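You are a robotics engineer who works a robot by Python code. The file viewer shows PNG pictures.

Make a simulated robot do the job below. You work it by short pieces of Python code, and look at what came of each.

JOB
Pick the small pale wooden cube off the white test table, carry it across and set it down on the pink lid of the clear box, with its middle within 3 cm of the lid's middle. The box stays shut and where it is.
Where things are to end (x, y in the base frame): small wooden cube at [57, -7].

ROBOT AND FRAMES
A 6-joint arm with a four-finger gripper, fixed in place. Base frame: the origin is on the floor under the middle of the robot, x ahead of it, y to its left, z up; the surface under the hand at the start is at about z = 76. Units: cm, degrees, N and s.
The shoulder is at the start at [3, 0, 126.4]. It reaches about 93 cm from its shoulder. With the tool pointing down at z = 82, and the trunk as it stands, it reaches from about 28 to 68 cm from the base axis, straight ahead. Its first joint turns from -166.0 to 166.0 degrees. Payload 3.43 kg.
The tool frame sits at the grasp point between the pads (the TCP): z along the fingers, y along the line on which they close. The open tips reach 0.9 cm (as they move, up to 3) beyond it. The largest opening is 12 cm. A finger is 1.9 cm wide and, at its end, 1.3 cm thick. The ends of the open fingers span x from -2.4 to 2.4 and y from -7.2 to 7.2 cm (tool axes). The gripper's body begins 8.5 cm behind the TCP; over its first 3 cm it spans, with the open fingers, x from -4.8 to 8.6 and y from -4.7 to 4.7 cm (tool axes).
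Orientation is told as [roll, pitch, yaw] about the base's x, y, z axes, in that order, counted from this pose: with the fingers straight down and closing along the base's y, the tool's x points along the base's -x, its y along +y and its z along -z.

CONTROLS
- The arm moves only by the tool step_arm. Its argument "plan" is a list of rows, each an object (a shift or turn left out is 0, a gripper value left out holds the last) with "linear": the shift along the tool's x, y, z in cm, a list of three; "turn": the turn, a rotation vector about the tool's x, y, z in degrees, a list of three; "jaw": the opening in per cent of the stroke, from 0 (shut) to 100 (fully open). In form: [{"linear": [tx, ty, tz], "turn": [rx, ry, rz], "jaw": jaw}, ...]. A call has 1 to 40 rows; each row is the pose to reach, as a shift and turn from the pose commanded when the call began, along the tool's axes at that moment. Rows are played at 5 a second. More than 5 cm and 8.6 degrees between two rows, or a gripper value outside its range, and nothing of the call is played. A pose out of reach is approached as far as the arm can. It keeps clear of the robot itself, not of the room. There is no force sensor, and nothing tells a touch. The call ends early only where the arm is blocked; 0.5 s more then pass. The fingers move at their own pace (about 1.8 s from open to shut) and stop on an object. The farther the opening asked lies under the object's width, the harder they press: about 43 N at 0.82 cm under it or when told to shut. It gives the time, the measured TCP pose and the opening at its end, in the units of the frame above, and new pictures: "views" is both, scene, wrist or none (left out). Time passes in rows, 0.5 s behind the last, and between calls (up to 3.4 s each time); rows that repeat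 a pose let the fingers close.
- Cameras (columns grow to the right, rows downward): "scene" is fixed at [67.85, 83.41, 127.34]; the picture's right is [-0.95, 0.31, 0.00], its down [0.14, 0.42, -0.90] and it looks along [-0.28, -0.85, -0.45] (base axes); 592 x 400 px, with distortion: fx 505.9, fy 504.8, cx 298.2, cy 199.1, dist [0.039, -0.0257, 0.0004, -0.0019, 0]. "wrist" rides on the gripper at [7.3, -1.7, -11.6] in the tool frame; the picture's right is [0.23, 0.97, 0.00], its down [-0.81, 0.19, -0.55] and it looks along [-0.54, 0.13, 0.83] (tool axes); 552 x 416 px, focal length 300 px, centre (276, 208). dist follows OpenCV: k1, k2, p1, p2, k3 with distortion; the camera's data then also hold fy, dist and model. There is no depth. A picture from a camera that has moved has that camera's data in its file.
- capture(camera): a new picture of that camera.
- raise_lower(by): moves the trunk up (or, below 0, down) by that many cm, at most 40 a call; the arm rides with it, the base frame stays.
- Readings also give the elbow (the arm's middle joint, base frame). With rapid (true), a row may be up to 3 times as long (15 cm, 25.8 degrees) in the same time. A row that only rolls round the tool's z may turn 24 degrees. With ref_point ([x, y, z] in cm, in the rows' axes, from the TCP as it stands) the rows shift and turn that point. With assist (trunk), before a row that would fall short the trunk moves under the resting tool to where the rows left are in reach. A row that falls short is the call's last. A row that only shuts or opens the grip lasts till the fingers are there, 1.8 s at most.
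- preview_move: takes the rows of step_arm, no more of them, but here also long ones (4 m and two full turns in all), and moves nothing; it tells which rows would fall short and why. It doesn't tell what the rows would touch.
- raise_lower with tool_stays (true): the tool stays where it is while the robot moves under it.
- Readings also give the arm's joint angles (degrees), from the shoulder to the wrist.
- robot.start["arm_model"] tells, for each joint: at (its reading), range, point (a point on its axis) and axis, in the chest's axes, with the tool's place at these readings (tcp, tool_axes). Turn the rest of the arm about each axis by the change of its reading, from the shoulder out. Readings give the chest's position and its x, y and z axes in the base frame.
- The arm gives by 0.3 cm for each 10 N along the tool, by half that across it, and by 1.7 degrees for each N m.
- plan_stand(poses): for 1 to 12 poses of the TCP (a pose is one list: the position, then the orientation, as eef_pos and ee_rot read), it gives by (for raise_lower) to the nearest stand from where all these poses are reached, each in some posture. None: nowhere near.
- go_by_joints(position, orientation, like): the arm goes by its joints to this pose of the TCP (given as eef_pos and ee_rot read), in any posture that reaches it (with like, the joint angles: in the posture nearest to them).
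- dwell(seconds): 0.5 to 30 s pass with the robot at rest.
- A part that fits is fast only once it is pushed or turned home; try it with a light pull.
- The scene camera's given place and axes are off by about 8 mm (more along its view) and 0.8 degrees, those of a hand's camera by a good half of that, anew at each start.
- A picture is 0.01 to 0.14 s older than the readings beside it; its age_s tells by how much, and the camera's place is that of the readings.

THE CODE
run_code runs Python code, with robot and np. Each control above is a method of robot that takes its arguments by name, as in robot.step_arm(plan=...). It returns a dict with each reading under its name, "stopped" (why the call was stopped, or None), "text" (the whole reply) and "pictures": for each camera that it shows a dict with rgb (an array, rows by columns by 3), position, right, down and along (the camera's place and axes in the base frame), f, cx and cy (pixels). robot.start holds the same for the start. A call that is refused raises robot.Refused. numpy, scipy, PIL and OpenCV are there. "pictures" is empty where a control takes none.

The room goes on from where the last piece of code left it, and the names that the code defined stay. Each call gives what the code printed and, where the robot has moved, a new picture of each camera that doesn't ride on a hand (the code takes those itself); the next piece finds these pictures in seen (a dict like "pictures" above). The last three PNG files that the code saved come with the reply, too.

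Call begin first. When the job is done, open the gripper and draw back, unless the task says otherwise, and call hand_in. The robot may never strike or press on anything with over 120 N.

Request:
begin()

```text
The code runs in /workdir/runs/start0.
t: 0.0
eef_pos: [53.3, 16.41, 106.68]
ee_rot: [0.0, -0.1, 0.0]
finger_gap: 11.95
joint angles: [-18.0, 41.3, 0.0, 90.7, 0.0, 48.1, 18.0]
elbow: [27.84, 7.86, 150.5]
trunk travel left (down, up): [-17.5, 26.5]
chest position: [0.04, 0.1, 126.31]
chest axes: [[1.0, -0.0002, 0.0], [0.0002, 1.0, 0.0], [0.0, 0.0, 1.0]]
at 0 s; pictures: scene
```

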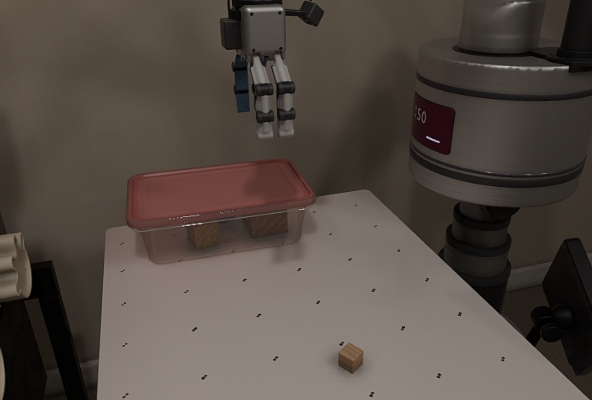

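```python
from PIL import Image
import cv2
s=robot.start
print({k:v for k,v in s.items() if k not in('pictures',)})
for c,p in s['pictures'].items():
    print(c,{k:v for k,v in p.items() if k!='rgb'})
r=robot.capture(camera='wrist')
print(r['text'])
p=r['pictures']['wrist']; print({k:v for k,v in p.items() if k!='rgb'})
Image.fromarray(p['rgb']).resize((1104,832),Image.LANCZOS).save('w.png')
Image.fromarray(s['pictures']['scene']['rgb']).resize((1480,1000),Image.LANCZOS).save('s.png')
```

```text
{'stopped': None, 'text': 't: 0.0\neef_pos: [53.3, 16.41, 106.68]\nee_rot: [0.0, -0.1, 0.0]\nfinger_gap: 11.95\njoint angles: [-18.0, 41.3, 0.0, 90.7, 0.0, 48.1, 18.0]\nelbow: [27.84, 7.86, 150.5]\ntrunk travel left (down, up): [-17.5, 26.5]\nchest position: [0.04, 0.1, 126.31]\nchest axes: [[1.0, -0.0002, 0.0], [0.0002, 1.0, 0.0], [0.0, 0.0, 1.0]]', 't': 0.0, 'eef_pos': [53.3, 16.41, 106.68], 'ee_rot': [0.0, -0.1, 0.0], 'finger_gap': 11.95, 'joint angles': [-18.0, 41.3, 0.0, 90.7, 0.0, 48.1, 18.0], 'elbow': [27.84, 7.86, 150.5], 'trunk travel left (down, up)': [-17.5, 26.5], 'chest position': [0.04, 0.1, 126.31], 'chest axes': [[1.0, -0.0002, 0.0], [0.0002, 1.0, 0.0], [0.0, 0.0, 1.0]], 'arm_model': {'at': [-18.03, 41.27, 0.0, 90.65, 0.0, 48.08, 18.05], 'range': [[-164.0, 164.0], [-84.0, 118.0], [0.0, 0.0], [2.0, 147.0], [-164.0, 164.0], [-115.0, 115.0], [-172.0, 172.0]], 'point': [[3.0, 0.0, -16.38], [3.0, 0.0, 0.0], [9.65, 2.17, 7.97], [27.82, 8.08, 24.14], [37.56, 11.25, 19.91], [53.27, 16.36, 5.08], [53.27, 16.36, -1.92]], 'axis': [[0.0, 0.0, -1.0], [-0.3095, 0.9509, 0.0], [0.0, 0.0, 0.0], [-0.3095, 0.9509, 0.0], [0.7075, 0.2303, -0.6681], [-0.3096, 0.9509, 0.0], [0.0, 0.0, -1.0]], 'slides': [False, False, False, False, False, False, False], 'tcp': [53.27, 16.36, -19.72],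 'tool_axes': [[-1.0, 0.0002, 0.0], [0.0002, 1.0, 0.0], [0.0, 0.0, -1.0]]}}
scene {'position': array([ 67.85,  83.41, 127.34]), 'right': array([-0.9508,  0.3097,  0.    ]), 'down': array([ 0.1382,  0.4242, -0.895 ]), 'along': array([-0.2772, -0.851 , -0.4461]), 'f': 505.9, 'cx': 298.2, 'cy': 199.1, 'fy': 504.8, 'dist': array([ 0.039 , -0.0257,  0.0004, -0.0019,  0.    ]), 'model': 'radial', 'age_s': 0.027}
wrist {'position': array([ 45.96,  14.72, 118.28]), 'right': array([-0.23  ,  0.9732, -0.0018]), 'down': array([0.8107, 0.1926, 0.5529]), 'along': array([ 0.5384,  0.1256, -0.8332]), 'f': 300.3, 'cx': 276.0, 'cy': 208.0, 'age_s': 0.036}
taken
{'position': array([ 45.96,  14.72, 118.28]), 'right': array([-0.23  ,  0.9732, -0.0018]), 'down': array([0.8107, 0.1926, 0.5529]), 'along': array([ 0.5384,  0.1256, -0.8332]), 'f': 300.3, 'cx': 276.0, 'cy': 208.0, 'age_s': 0.036}
at 0 s; pictures: w.png, s.png
```

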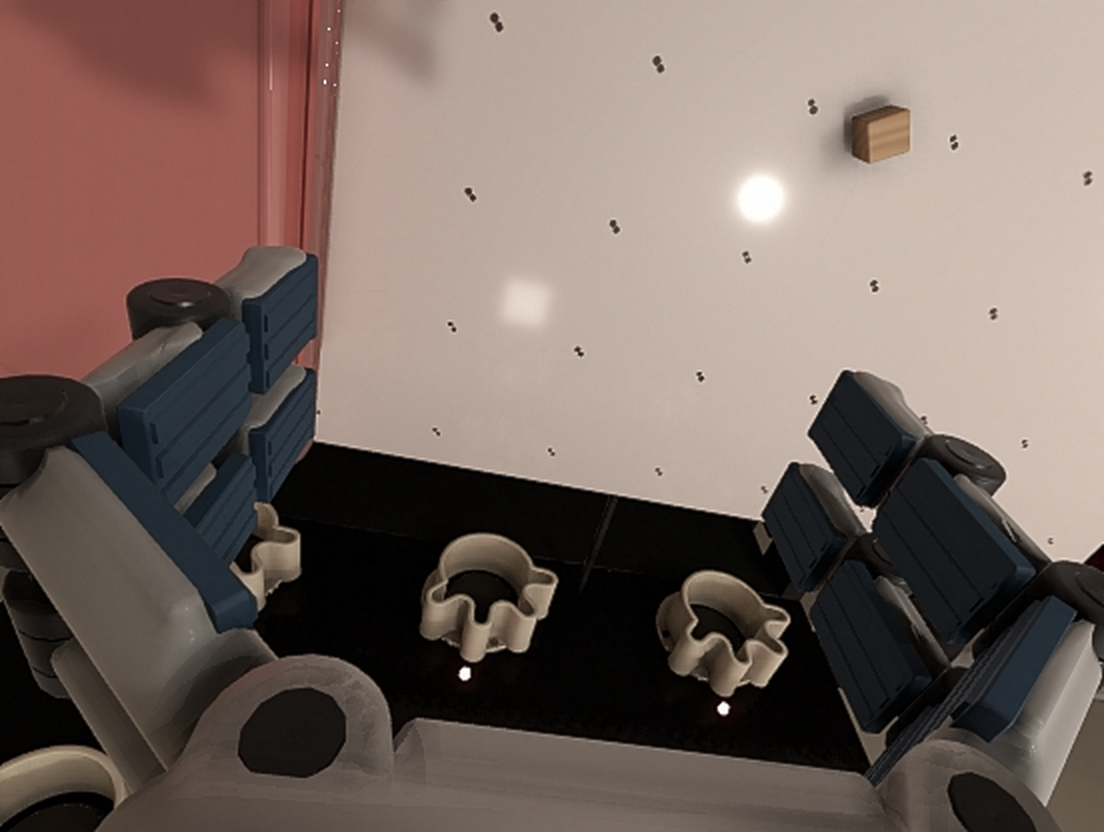

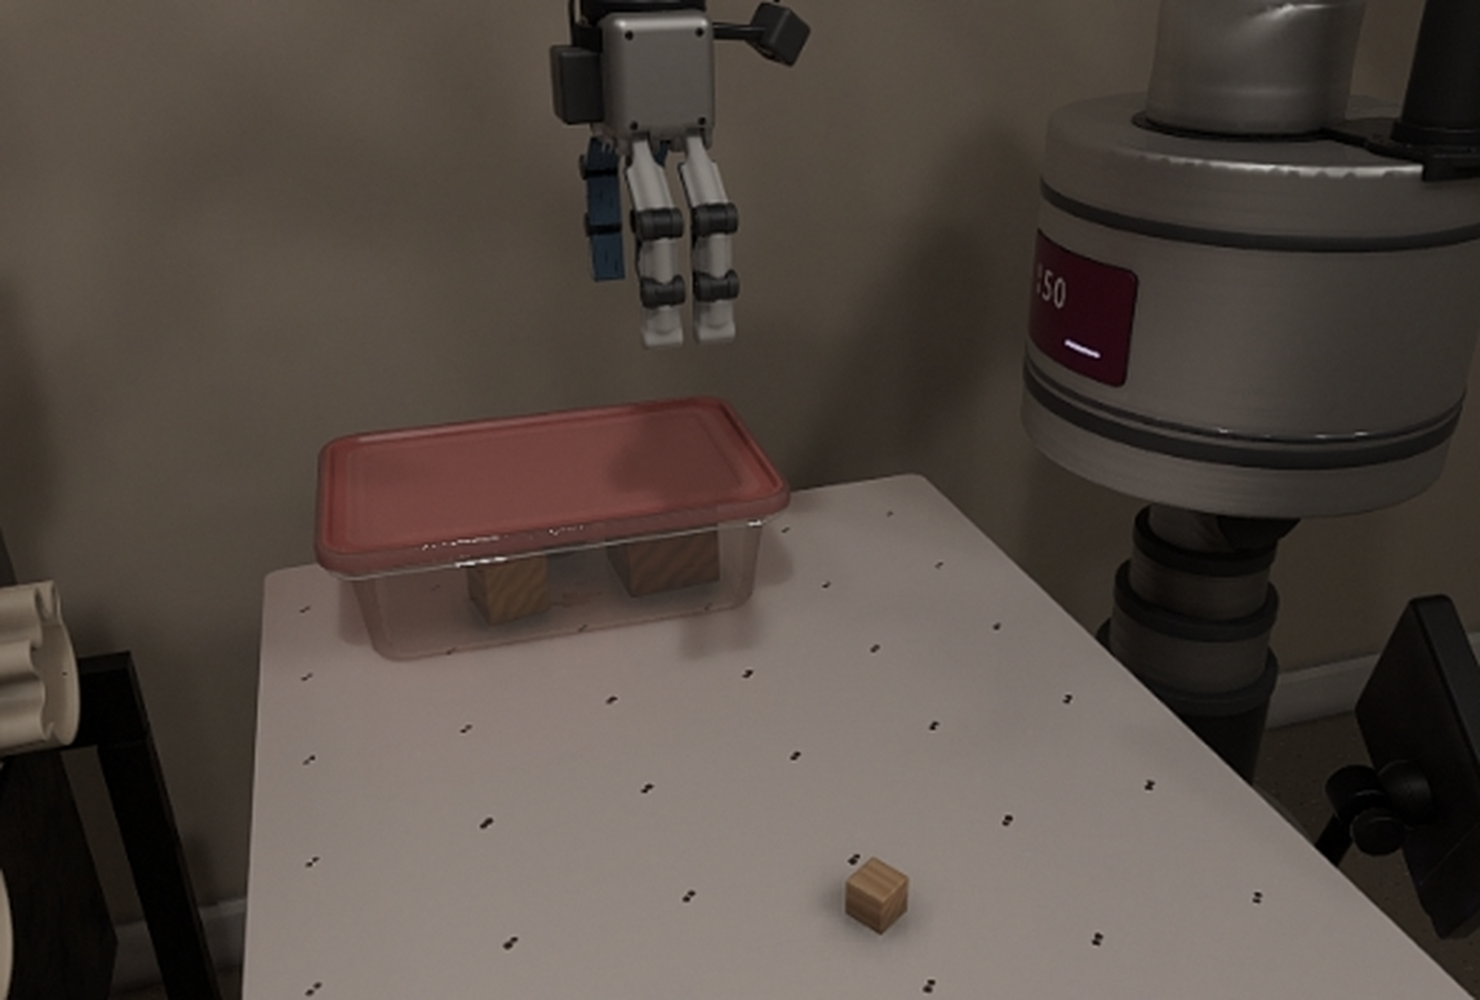

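```python
from scipy.spatial.transform import Rotation as Rot
def ray(p,u,v):
    if 'dist' in p:
        K=np.array([[p['f'],0,p['cx']],[0,p.get('fy',p['f']),p['cy']],[0,0,1]])
        x,y=cv2.undistortPoints(np.array([[[u,v]]],float),K,np.array(p['dist']))[0,0]
    else:
        x,y=(u-p['cx'])/p['f'],(v-p['cy'])/p['f']
    d=p['along']+x*p['right']+y*p['down']
    return np.array(p['position']),d/np.linalg.norm(d)
def onz(p,u,v,z):
    o,d=ray(p,u,v); return o+d*(z-o[2])/d[2]
def tri(rs):
    A=sum(np.eye(3)-np.outer(d,d) for o,d in rs); b=sum((np.eye(3)-np.outer(d,d))@o for o,d in rs)
    X=np.linalg.solve(A,b)
    return X,[round(float(np.linalg.norm(np.cross(X-o,d))),2) for o,d in rs]
def proj(p,X):
    v=np.array(X)-p['position']; x,y,z=v@p['right'],v@p['down'],v@p['along']
    x/=z;y/=z
    if 'dist' in p:
        k1,k2,p1,p2,k3=p['dist']; r2=x*x+y*y; f=1+k1*r2+k2*r2*r2
        x,y=x*f+2*p1*x*y+p2*(r2+2*x*x),y*f+p1*(r2+2*y*y)+2*p2*x*y
    return np.array([p['cx']+p['f']*x,p['cy']+p.get('fy',p['f'])*y])
np.set_printoptions(precision=2,suppress=True)
S0=s['pictures']['scene'];W0=p
print('cube',tri([ray(S0,877/2.5,895/2.5),ray(W0,881/2,134/2)]))
for a in [(853,859),(688,896),(647,789),(795,756),(486,823),(510,943),(1007,820),(929,987)]:
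    print(a,onz(S0,a[0]/2.5-.3,a[1]/2.5-.3,76))
for a in [(812,106),(954,142),(746,257),(614,226),(657,64),(874,286),(470,194)]:
    print(a,onz(W0,a[0]/2-.25,a[1]/2-.25,76))
for z in (84,86,88):
    print(z,[onz(S0,a[0]/2.5,a[1]/2.5,z) for a in [(320,440),(722,396),(792,495),(316,560)]])
Image.fromarray(S0['rgb'][330:385,325:380]).resize((880,880),Image.BICUBIC).save('s.png')
Image.fromarray(W0['rgb'][35:100,410:475]).resize((910,910),Image.BICUBIC).save('w.png')
```

```text
cube (array([46.15, 36.26, 77.59]), [1.06, 1.06])
(853, 859) [44.56 31.84 76.  ]
(688, 896) [54.4 31.7 76. ]
(647, 789) [54.36 22.12 76.  ]
(795, 756) [44.51 21.92 76.  ]
(486, 823) [64.25 22.13 76.  ]
(510, 943) [64.29 32.02 76.  ]
(1007, 820) [34.48 31.59 76.  ]
(929, 987) [44.41 41.64 76.  ]
(812, 106) [46.71 31.58 76.  ]
(954, 142) [46.51 41.48 76.  ]
(746, 257) [56.7  31.45 76.  ]
(614, 226) [56.76 21.6  76.  ]
(657, 64) [46.78 21.36 76.  ]
(874, 286) [56.55 41.51 76.  ]
(470, 194) [56.95 11.48 76.  ]
84 [array([ 71.54, -20.73,  84.  ]), array([ 36.48, -19.85,  84.  ]), array([37.36,  1.39, 84.  ]), array([72.32,  0.73, 84.  ])]
86 [array([ 71.37, -15.92,  86.  ]), array([ 37.93, -15.08,  86.  ]), array([38.77,  5.18, 86.  ]), array([72.11,  4.54, 86.  ])]
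88 [array([ 71.2 , -11.12,  88.  ]), array([ 39.37, -10.32,  88.  ]), array([40.17,  8.96, 88.  ]), array([71.9 ,  8.36, 88.  ])]
at 0 s; pictures: s.png, w.png
```

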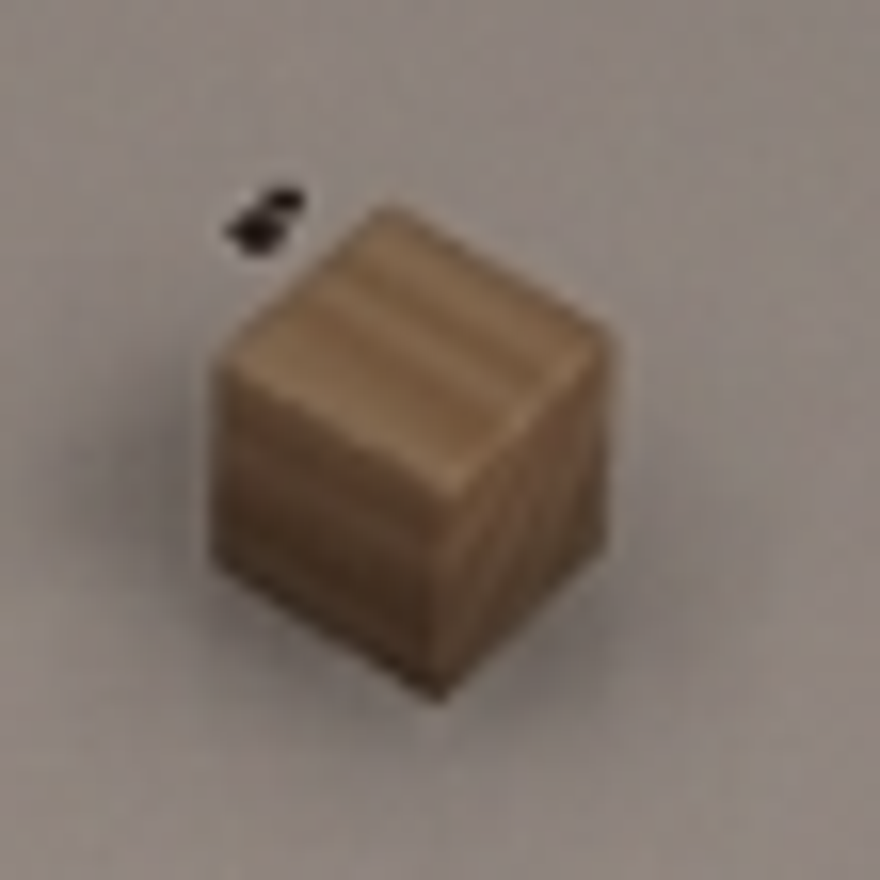

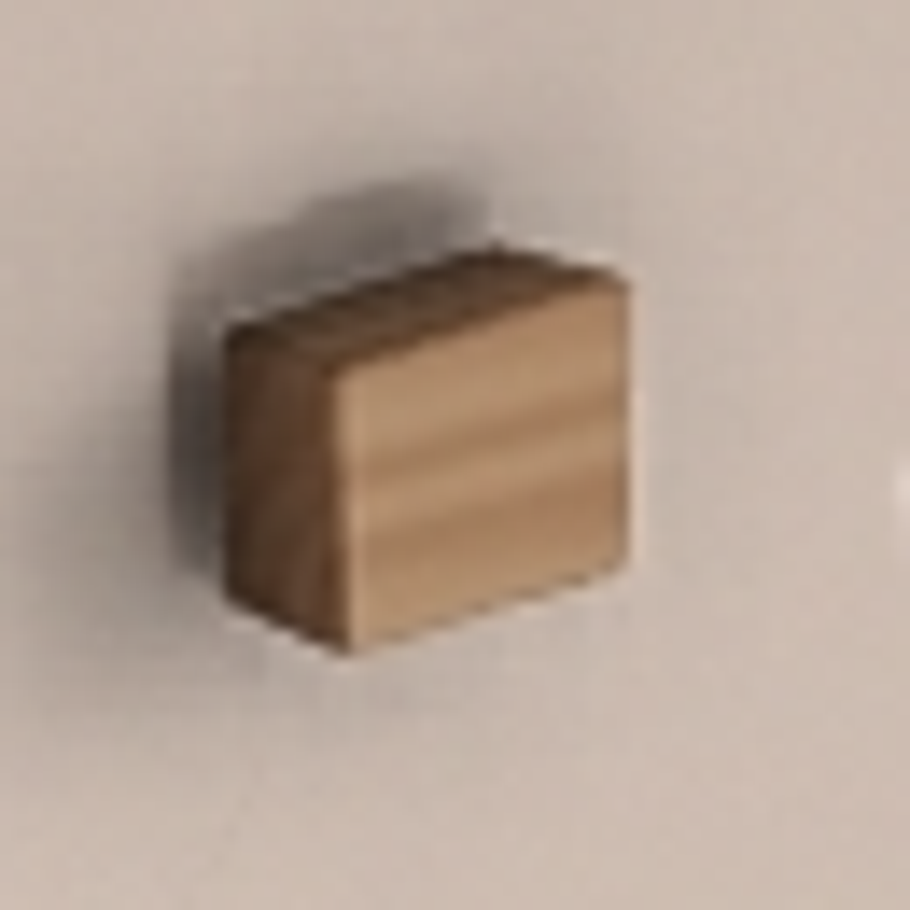

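```python
R0=np.diag([-1.,1,-1])
def Rof(rpy): return Rot.from_euler('xyz',rpy,degrees=True).as_matrix()@R0
state={'r':s,'cmd_p':np.array(s['eef_pos']),'cmd_R':Rof(s['ee_rot'])}
def move(pos,rpy=None,jaw=None,step=3.0,astep=6.0,views='wrist',hold=1,preview=False,base=None):
    r=state['r']
    p0=np.array(r['eef_pos']);Ra=Rof(r['ee_rot'])
    if base=='cmd': p0=state['cmd_p'];Ra=state['cmd_R']
    Rb=Ra if rpy is None else Rof(rpy)
    d=Ra.T@(np.array(pos,float)-p0); rv=Rot.from_matrix(Ra.T@Rb).as_rotvec(degrees=True)
    n=int(max(1,np.ceil(np.linalg.norm(d)/step),np.ceil(np.linalg.norm(rv)/astep)))
    rows=[]
    for i in list(range(1,n+1))+[n]*hold:
        row={'linear':[float(x) for x in d*i/n],'turn':[float(x) for x in rv*i/n]}
        if jaw is not None: row['jaw']=jaw
        rows.append(row)
    if preview: return robot.preview_move(plan=rows)
    r=robot.step_arm(plan=rows,views=views)
    state['r']=r; state['cmd_p']=np.array(pos,float);state['cmd_R']=Rb
    print('pos',r['eef_pos'],'rot',r['ee_rot'],'gap',r['finger_gap'],'stopped',r['stopped'],'j',r['joint angles'])
    return r
shots=[(s,W0)]
def shot(r,name=None):
    p=r['pictures']['wrist']; shots.append((r,p))
    if name: Image.fromarray(p['rgb']).resize((1104,832),Image.LANCZOS).save(name)
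    return p
r=move([47,36,100],[0,0,0]);shot(r,'a.png')
r=move([47,36,92],[0,0,28]);shot(r,'b.png')
r=move([47,36,98],[0,0,-50]);shot(r,'c.png')
```

```text
pos [47.01, 35.92, 100.02] rot [-0.1, -0.1, 0.0] gap 11.95 stopped None j [-39.3, 53.3, 0.0, 79.9, -0.1, 46.9, 39.4]
pos [47.06, 36.01, 91.99] rot [0.1, 0.3, 28.0] gap 11.95 stopped None j [-39.2, 62.5, 0.0, 77.4, 0.3, 40.2, 11.0]
pos [46.86, 36.06, 97.89] rot [0.3, -0.1, -49.8] gap 11.95 stopped None j [-39.4, 55.3, 0.0, 80.4, -0.2, 44.0, 89.3]
at 7 s; pictures: scene, a.png, b.png, c.png
```

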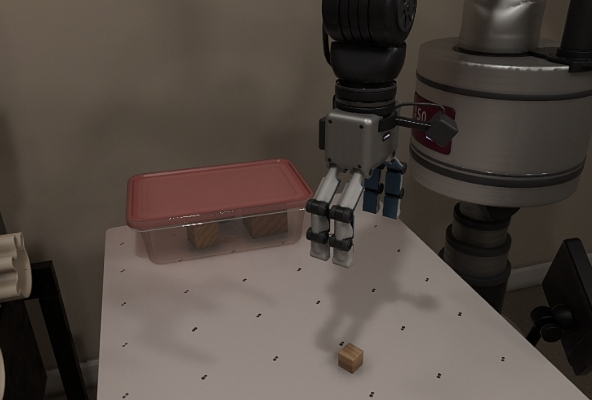

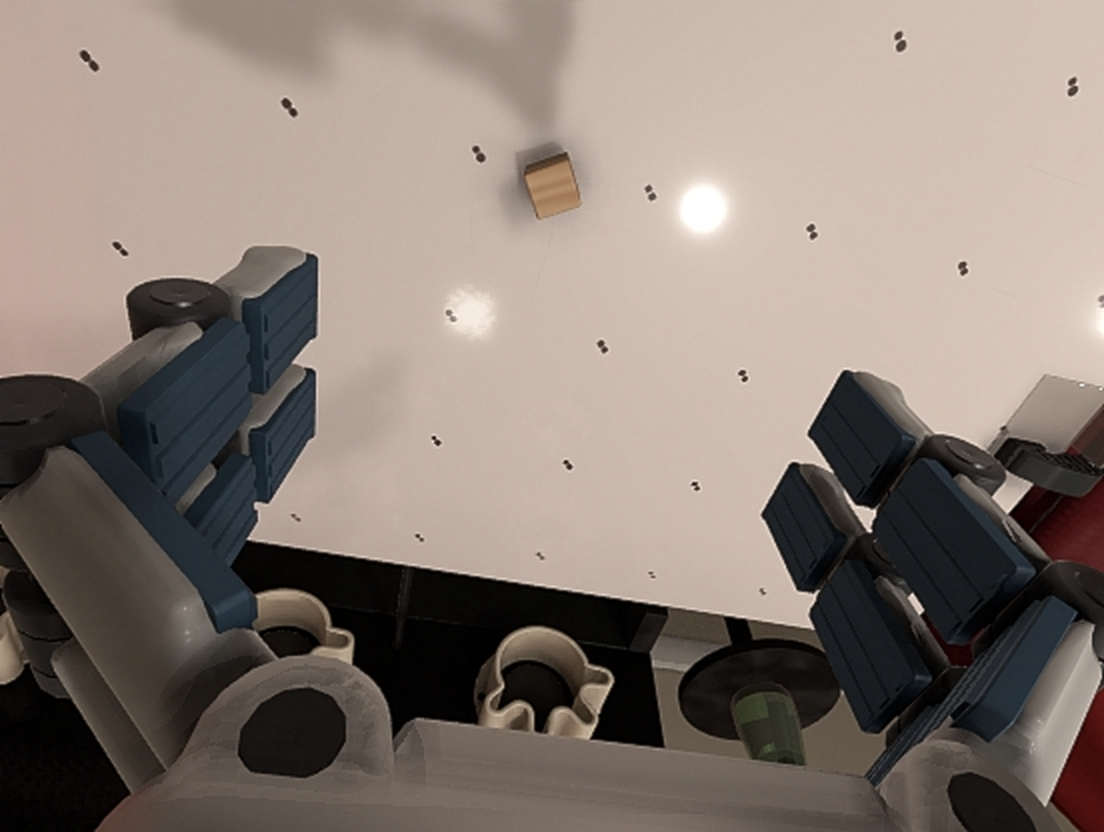

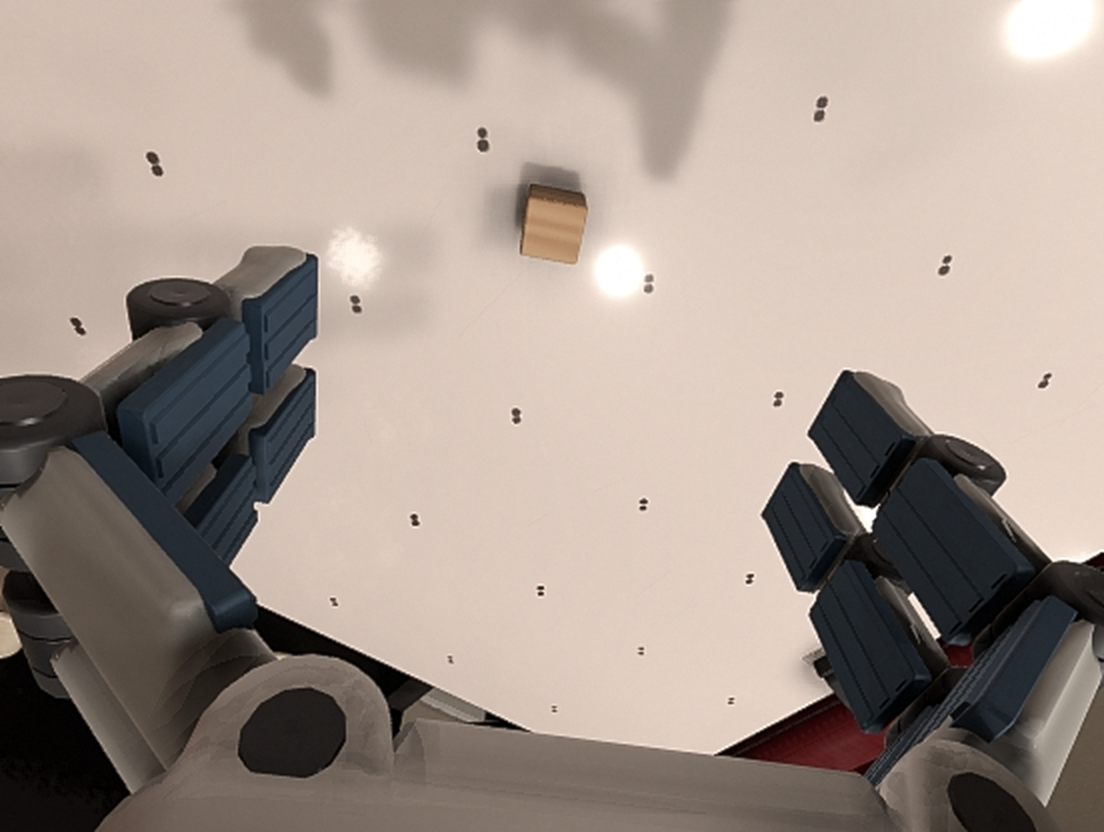

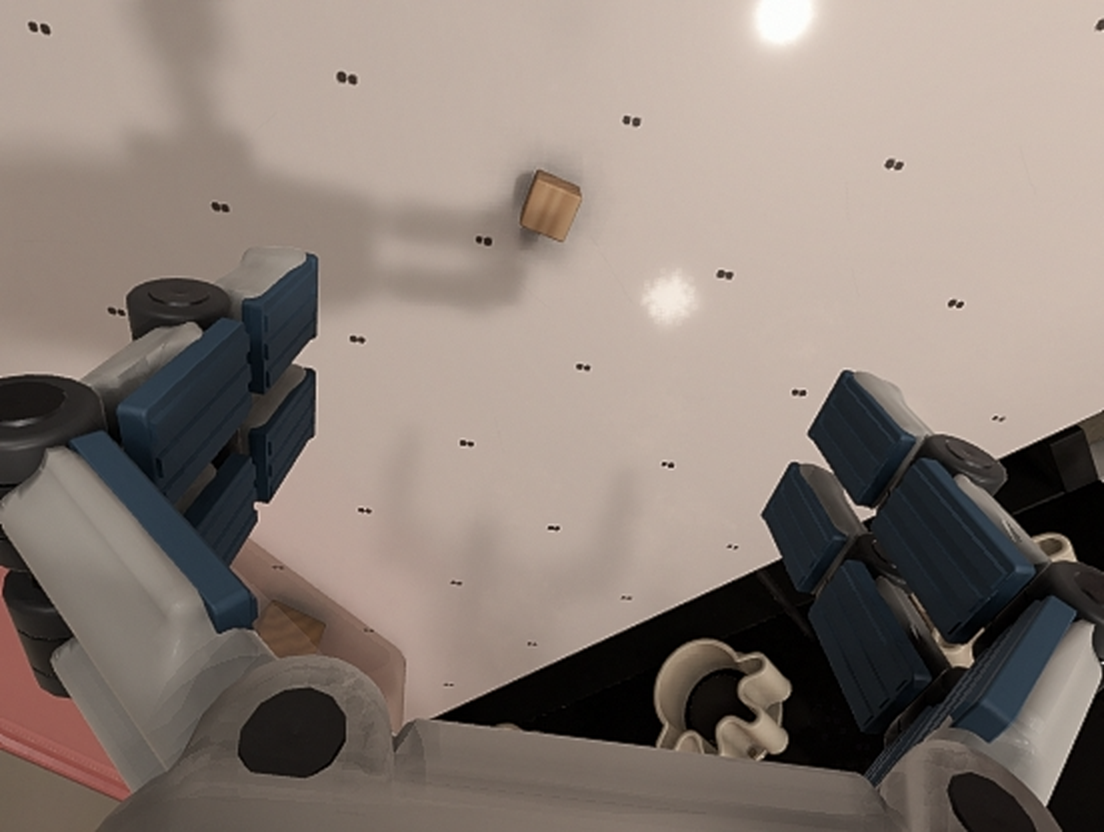

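```python
from scipy import ndimage as ni
from scipy.optimize import least_squares
def dots(p,scene=False):
    g=p['rgb'].astype(float).mean(2)
    bg=cv2.medianBlur(g.astype(np.uint8),21).astype(float)
    m=(g<bg*0.72)&(bg>(90 if scene else 130))
    lab,n=ni.label(ni.binary_dilation(m,iterations=2))
    out=[]
    for i,sl in enumerate(ni.find_objects(lab)):
        h=sl[0].stop-sl[0].start;w=sl[1].stop-sl[1].start
        if h>20 or w>20 or sl[0].start==0 or sl[1].start==0 or sl[1].stop==g.shape[1] or sl[0].stop==g.shape[0]: continue
        ring=g[max(0,sl[0].start-2):sl[0].stop+2,max(0,sl[1].start-2):sl[1].stop+2]
        edge=np.r_[ring[0],ring[-1],ring[:,0],ring[:,-1]]
        if edge.std()>8: continue
        wgt=np.clip(bg-g-8,0,None)*(lab==i+1)
        v,u=ni.center_of_mass(wgt)
        X=onz(p,u,v,76)
        ox=44.5 if scene else 46.7
        ij=np.round((X[:2]-[ox,31.6])/10)
        if np.abs(X[:2]-[ox,31.6]-10*ij).max()<2 : out.append((u,v,*ij))
    return np.array(out)
def corr(r,p,c):
    Rt=Rof(r['ee_rot']); dR=Rt@Rot.from_rotvec(c[3:6],degrees=True).as_matrix()@Rt.T
    q=dict(p); q['position']=p['position']+Rt@c[:3]
    for k in('right','down','along'): q[k]=dR@p[k]
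    return q
def grid(g,ij):
    a=np.radians(g[3]); Rz=np.array([[np.cos(a),-np.sin(a)],[np.sin(a),np.cos(a)]])
    return np.r_[g[:2]+Rz@ij*g[4],g[2]]
def fit():
    D=[dots(p) for r,p in shots]
    def res(x):
        o=[]
        for (r,p),d in zip(shots,D):
            q=corr(r,p,x[:6])
            for u,v,i,j in d: o+=list(proj(q,grid(x[6:],np.array([i,j])))-[u,v])
        return np.r_[o,x[:3]/0.3,x[3:6]/0.4]
    f=least_squares(res,[0]*6+[46.7,31.6,76,0,10],loss='soft_l1')
    print([len(d) for d in D],f.x,np.sqrt(np.mean(f.fun**2)))
    print(np.sqrt(np.diag(np.linalg.inv(f.jac.T@f.jac))))
    return f.x
X=fit()
ims=[]
for (r,p) in shots[1:]:
    u,v=proj(p,[47.5,36,77.5]).astype(int)
    print(u-30,v-30)
    ims.append(np.array(Image.fromarray(p['rgb'][v-30:v+30,u-30:u+30]).resize((600,600),Image.BICUBIC)))
Image.fromarray(np.hstack(ims)).save('a.png')
```

```text
[17, 19, 17, 21] [-0.   -0.43  0.02  0.08  0.27  0.12 46.54 31.05 75.67  0.41 10.07] 0.6797075373305538
[0.08 0.09 0.3  0.11 0.11 0.13 0.04 0.04 0.31 0.13 0.03]
244 66
241 88
247 72
at 7 s; pictures: a.png
```

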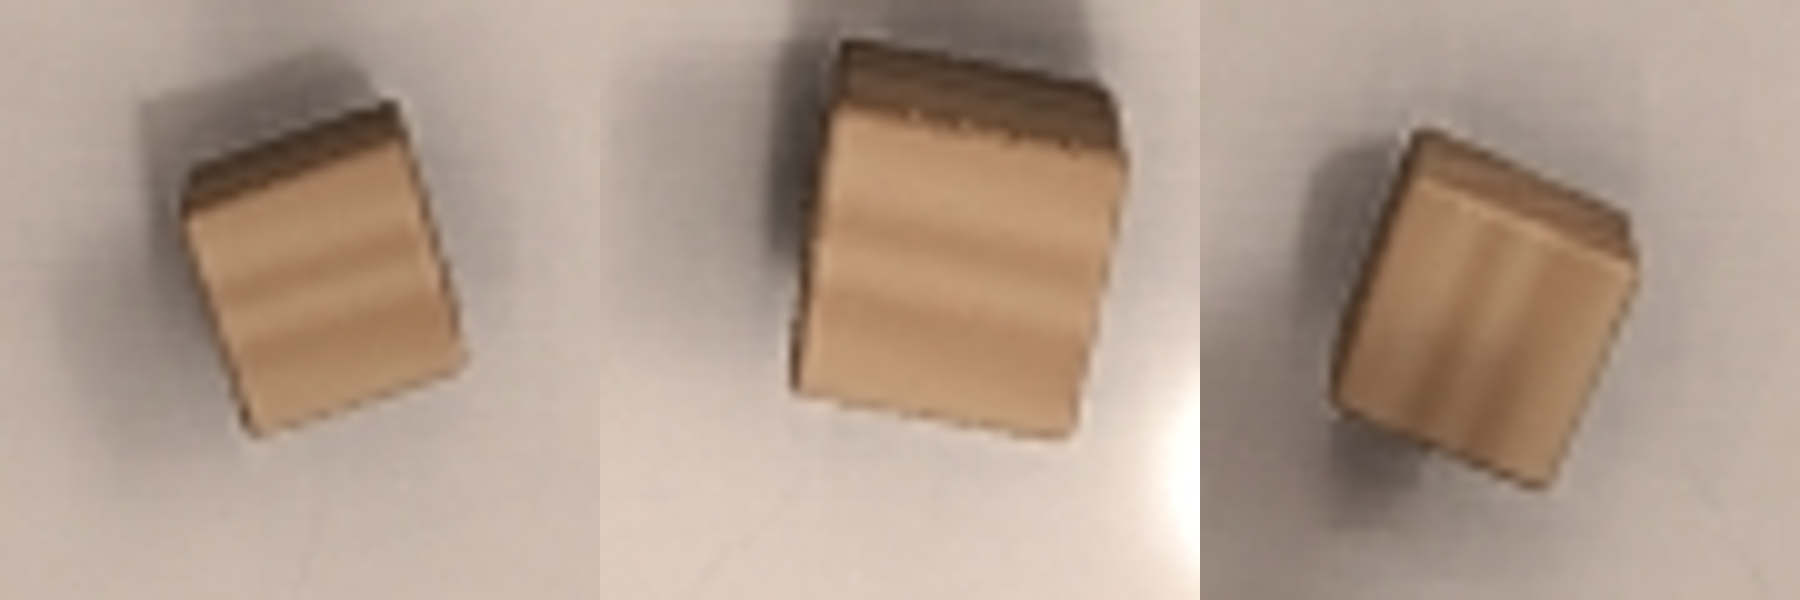

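```python
Q=[corr(r,p,X[:6]) for r,p in shots]
off=[(244,66),(241,88),(247,72)]
cs=[[(186,215),(404,140),(470,370),(252,442)],[(235,102),(528,158),(474,442),(198,394)],[(218,175),(441,264),(346,493),(136,404)]]
for q,o,c in zip(Q[1:],off,cs):
    P=np.array([onz(q,o[0]+u/10-.5,o[1]+v/10-.5,78.5) for u,v in c])
    e=np.roll(P,-1,0)-P
    print(P.mean(0),np.linalg.norm(e,axis=1),np.degrees(np.arctan2(e[:,1],e[:,0]))%90)
print(tri([ray(q,*(np.array(o)+np.mean(c,0)/10-.5)) for q,o,c in zip(Q[1:],off,cs)]+[ray(Q[0],410+486/14-.5,35+468/14-.5)]))
r=move([50,18,106],[0,0,0],views='none')
r=move([50,-4,108],[0,0,0]);shot(r,'a.png')
r=move([42,-7,106],[0,0,0]);shot(r,'b.png')
```

```text
[46.93 35.62 78.5 ] [2.39 2.43 2.48 2.43] [31.03 30.97 31.09 28.88]
[46.89 35.43 78.5 ] [2.4  2.39 2.38 2.4 ] [30.59 31.79 30.98 32.39]
[46.93 35.59 78.5 ] [2.36 2.47 2.33 2.38] [32.5  31.46 30.34 32.06]
(array([46.98, 35.56, 78.11]), [0.07, 0.08, 0.02, 0.01])
pos [49.89, 17.95, 106.02] rot [0.1, 0.2, 0.2] gap 11.95 stopped None j [-20.9, 38.6, 0.0, 97.3, 0.2, 44.3, 20.5]
pos [49.95, -4.21, 107.91] rot [0.1, -0.2, -0.5] gap 11.95 stopped None j [5.0, 32.7, 0.0, 104.5, 0.1, 42.8, -4.7]
pos [41.92, -6.78, 106.29] rot [0.0, 0.1, 0.0] gap 11.95 stopped None j [9.8, 25.9, 0.0, 121.5, -0.3, 32.5, -9.6]
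at 13 s; pictures: scene, a.png, b.png
```

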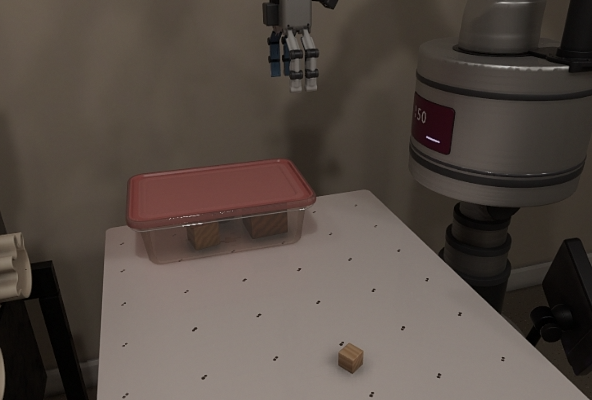

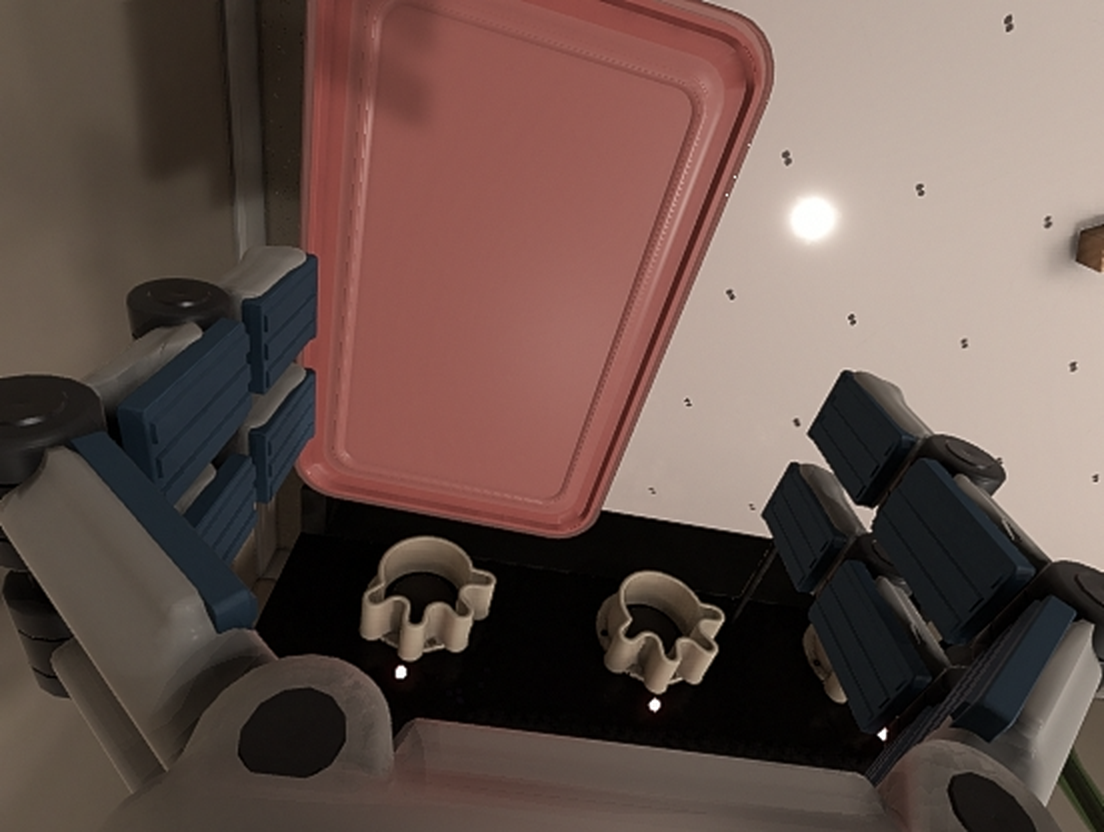

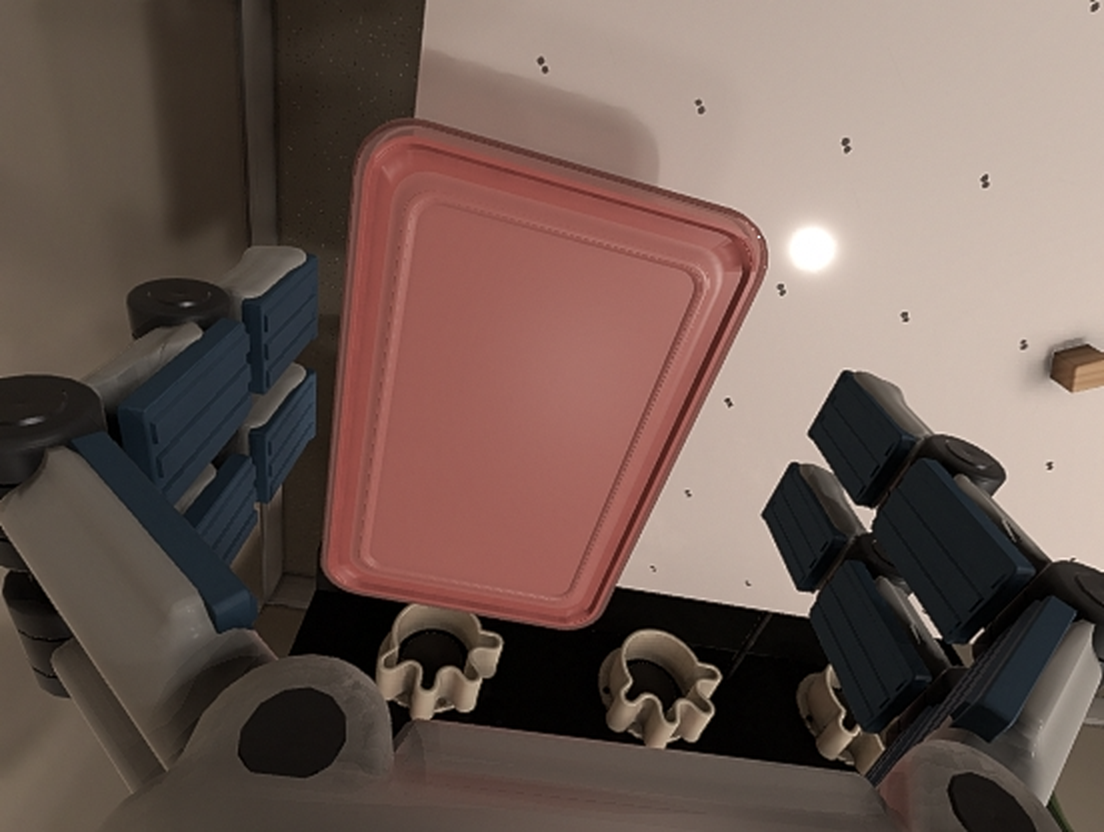

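```python
r=move([44,-18,106],[0,0,0]);shot(r,'a.png')
r=move([45,4,104],[0,0,0]);shot(r,'b.png')
X=fit()
Q=[corr(r,p,X[:6]) for r,p in shots]
d=dots(S0,True)
def corrS(c):
    q=dict(S0);q['position']=S0['position']+c[:3];dR=Rot.from_rotvec(c[3:],degrees=True).as_matrix()
    for k in('right','down','along'): q[k]=dR@S0[k]
    return q
f=least_squares(lambda c:np.r_[np.concatenate([proj(corrS(c),grid(X[6:],np.array([i,j])))-[u,v] for u,v,i,j in d]),c[:3]/0.8*.5,c[3:]/0.8*.5],np.zeros(6),loss='soft_l1')
print(len(d),f.x,np.sqrt(np.mean(f.fun**2)));SC=corrS(f.x)
Image.fromarray(S0['rgb'][145:275,115:325]).resize((1470,910),Image.BICUBIC).save('c.png')
```

```text
pos [44.03, -18.13, 106.06] rot [0.0, 0.1, 0.0] gap 11.95 stopped None j [23.8, 32.1, 0.0, 110.1, -0.1, 37.7, -23.7]
pos [45.06, 3.92, 103.89] rot [-0.3, 0.1, 0.0] gap 11.95 stopped None j [-5.5, 32.0, 0.0, 116.0, -0.5, 32.1, 6.0]
[17, 19, 17, 21, 11, 12, 5, 15] [-0.08 -0.43  0.03  0.03  0.34  0.18 46.54 31.09 75.82  0.35 10.02] 0.6555714815837225
[0.07 0.07 0.3  0.08 0.1  0.05 0.04 0.04 0.31 0.05 0.01]
25 [ 1.61  0.39  0.2  -0.4  -0.53  0.28] 0.3102565856456725
at 16 s; pictures: scene, a.png, b.png, c.png
```

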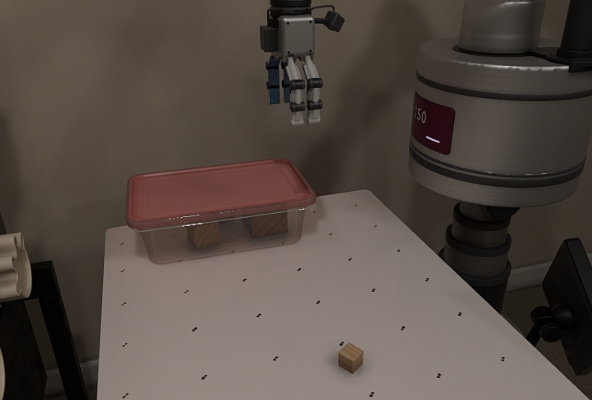

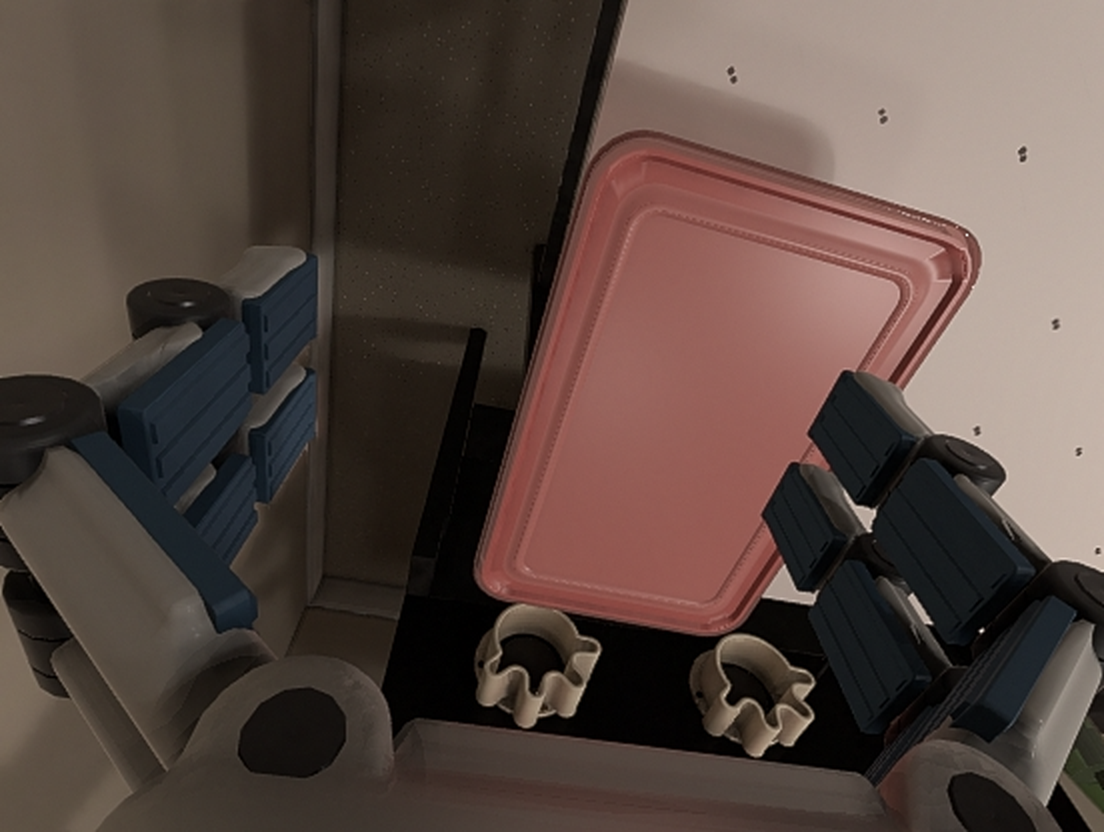

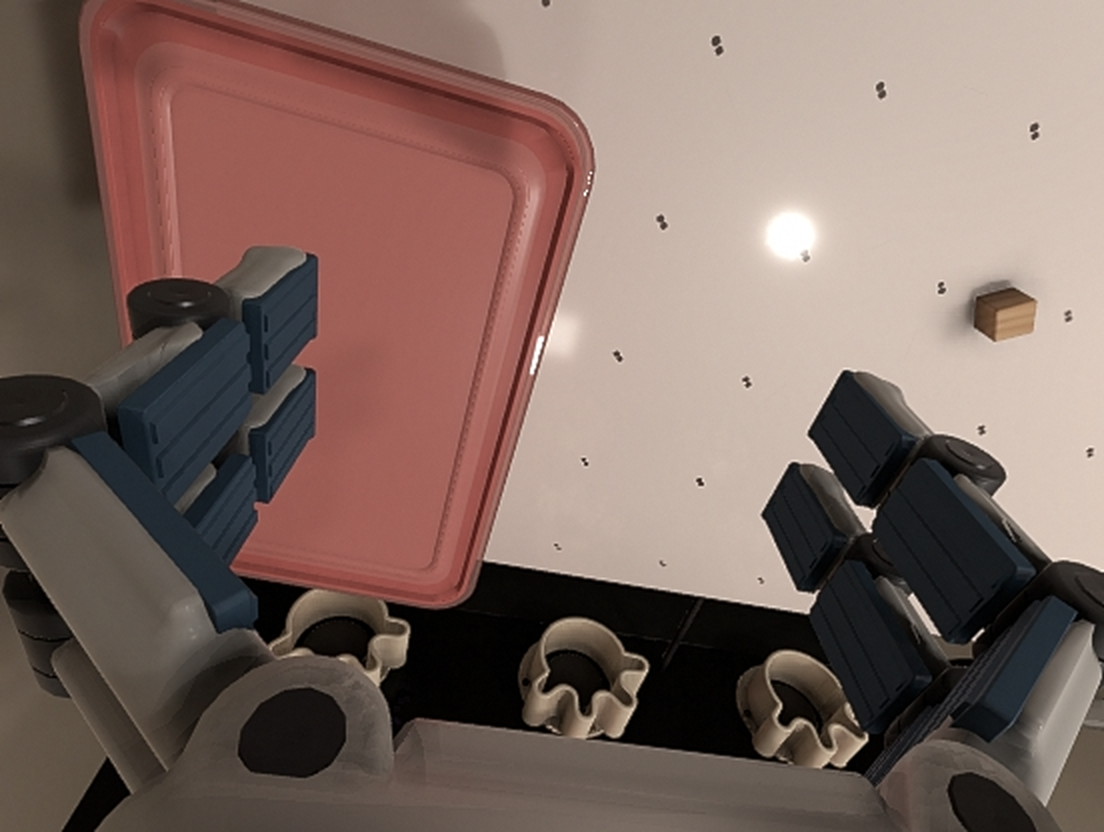

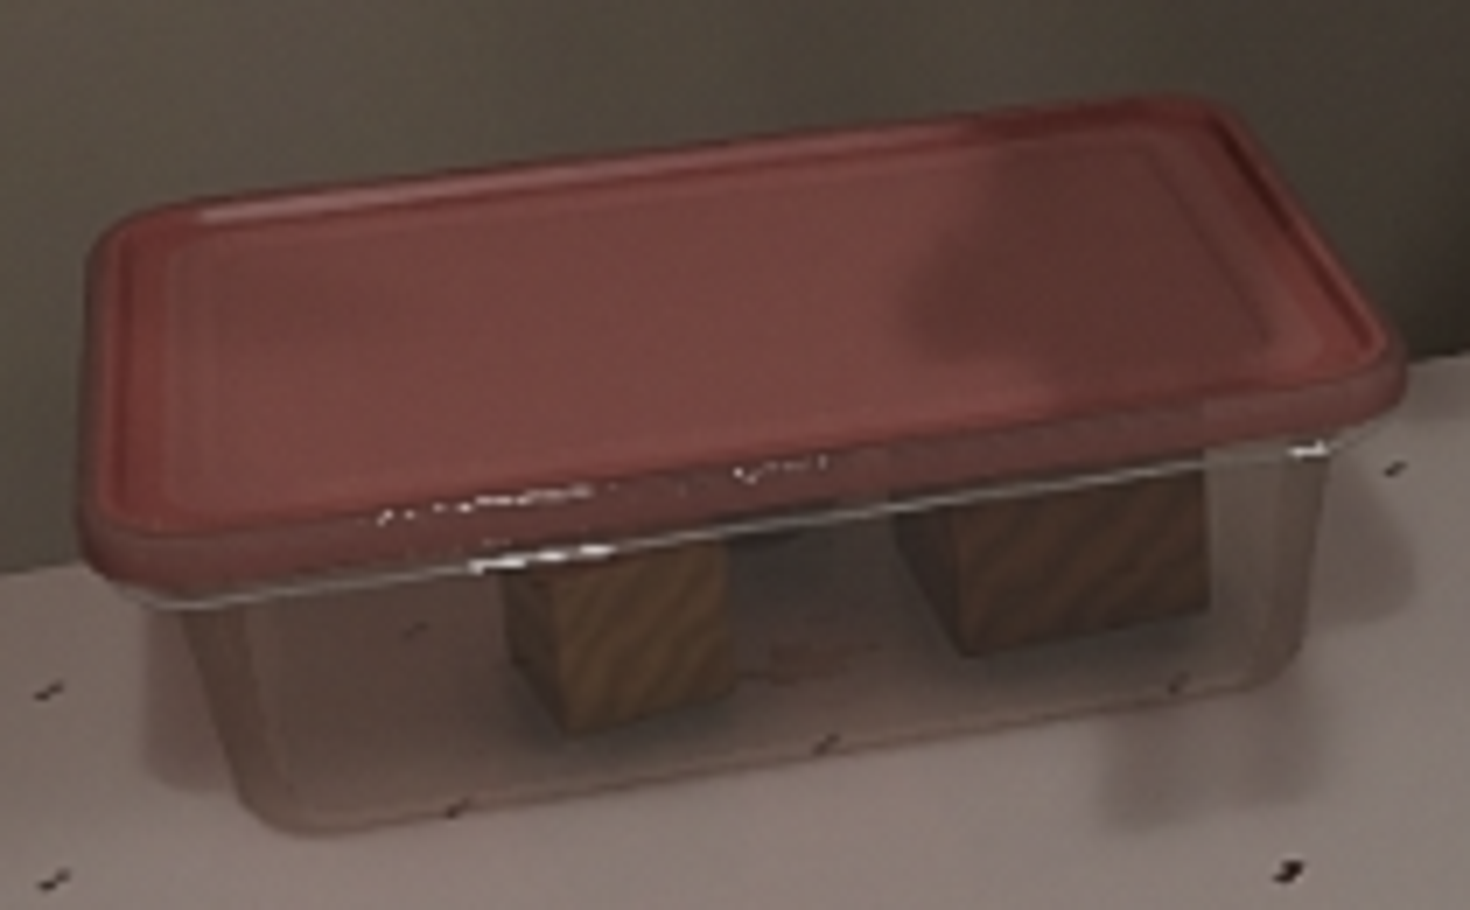

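```python
def R2(i,u,v): return ray(Q[i],u/2-.25,v/2-.25)
def RS(u,v): return ray(SC,115+u/7-.5,145+v/7-.5)
print('near-right',tri([R2(4,688,96),R2(5,692,275),R2(6,897,283),R2(7,508,178)]))
print('near-left',tri([R2(4,388,10),R2(5,424,209),R2(6,648,213),R2(7,180,86)]))
print('far-right',tri([R2(4,561,492),R2(5,567,592),R2(6,715,599),R2(7,430,564)]))
print('far-left',tri([R2(4,350,458),R2(5,375,563),R2(6,528,570)]))
def warp(q,z,res=0.05):
    xs=np.arange(37,77,res);ys=np.arange(7,-21,-res)
    XX,YY=np.meshgrid(xs,ys);V=np.stack([XX,YY,np.full_like(XX,z)],-1)-q['position']
    x=V@q['right']/(V@q['along']);y=V@q['down']/(V@q['along'])
    if 'dist' in q:
        k1,k2,p1,p2,k3=q['dist']; r2=x*x+y*y; f=1+k1*r2+k2*r2*r2
        x,y=x*f+2*p1*x*y+p2*(r2+2*x*x),y*f+p1*(r2+2*y*y)+2*p2*x*y
    return cv2.remap(q['rgb'],(q['cx']+q['f']*x).astype('f'),(q['cy']+q.get('fy',q['f'])*y).astype('f'),cv2.INTER_CUBIC)
z=85.2
ims=[warp(q,z) for q in (Q[5],Q[6],Q[7],SC)]
for im in ims:
    for k in range(0,800,100): im[::4,k]=255
    for k in range(40,560,100): im[k,::4]=255
Image.fromarray(np.vstack([np.hstack(ims[:2]),np.hstack(ims[2:])])).save('a.png')
```

```text
near-right (array([44.17,  1.16, 85.74]), [0.09, 0.16, 0.12, 0.03])
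near-left (array([ 43.81, -13.55,  85.75]), [0.2, 0.24, 0.24, 0.14])
far-right (array([70.23,  0.62, 86.27]), [0.09, 0.1, 0.06, 0.08])
far-left (array([ 70.37, -14.2 ,  86.35]), [0.08, 0.13, 0.06])
at 16 s; pictures: a.png
```

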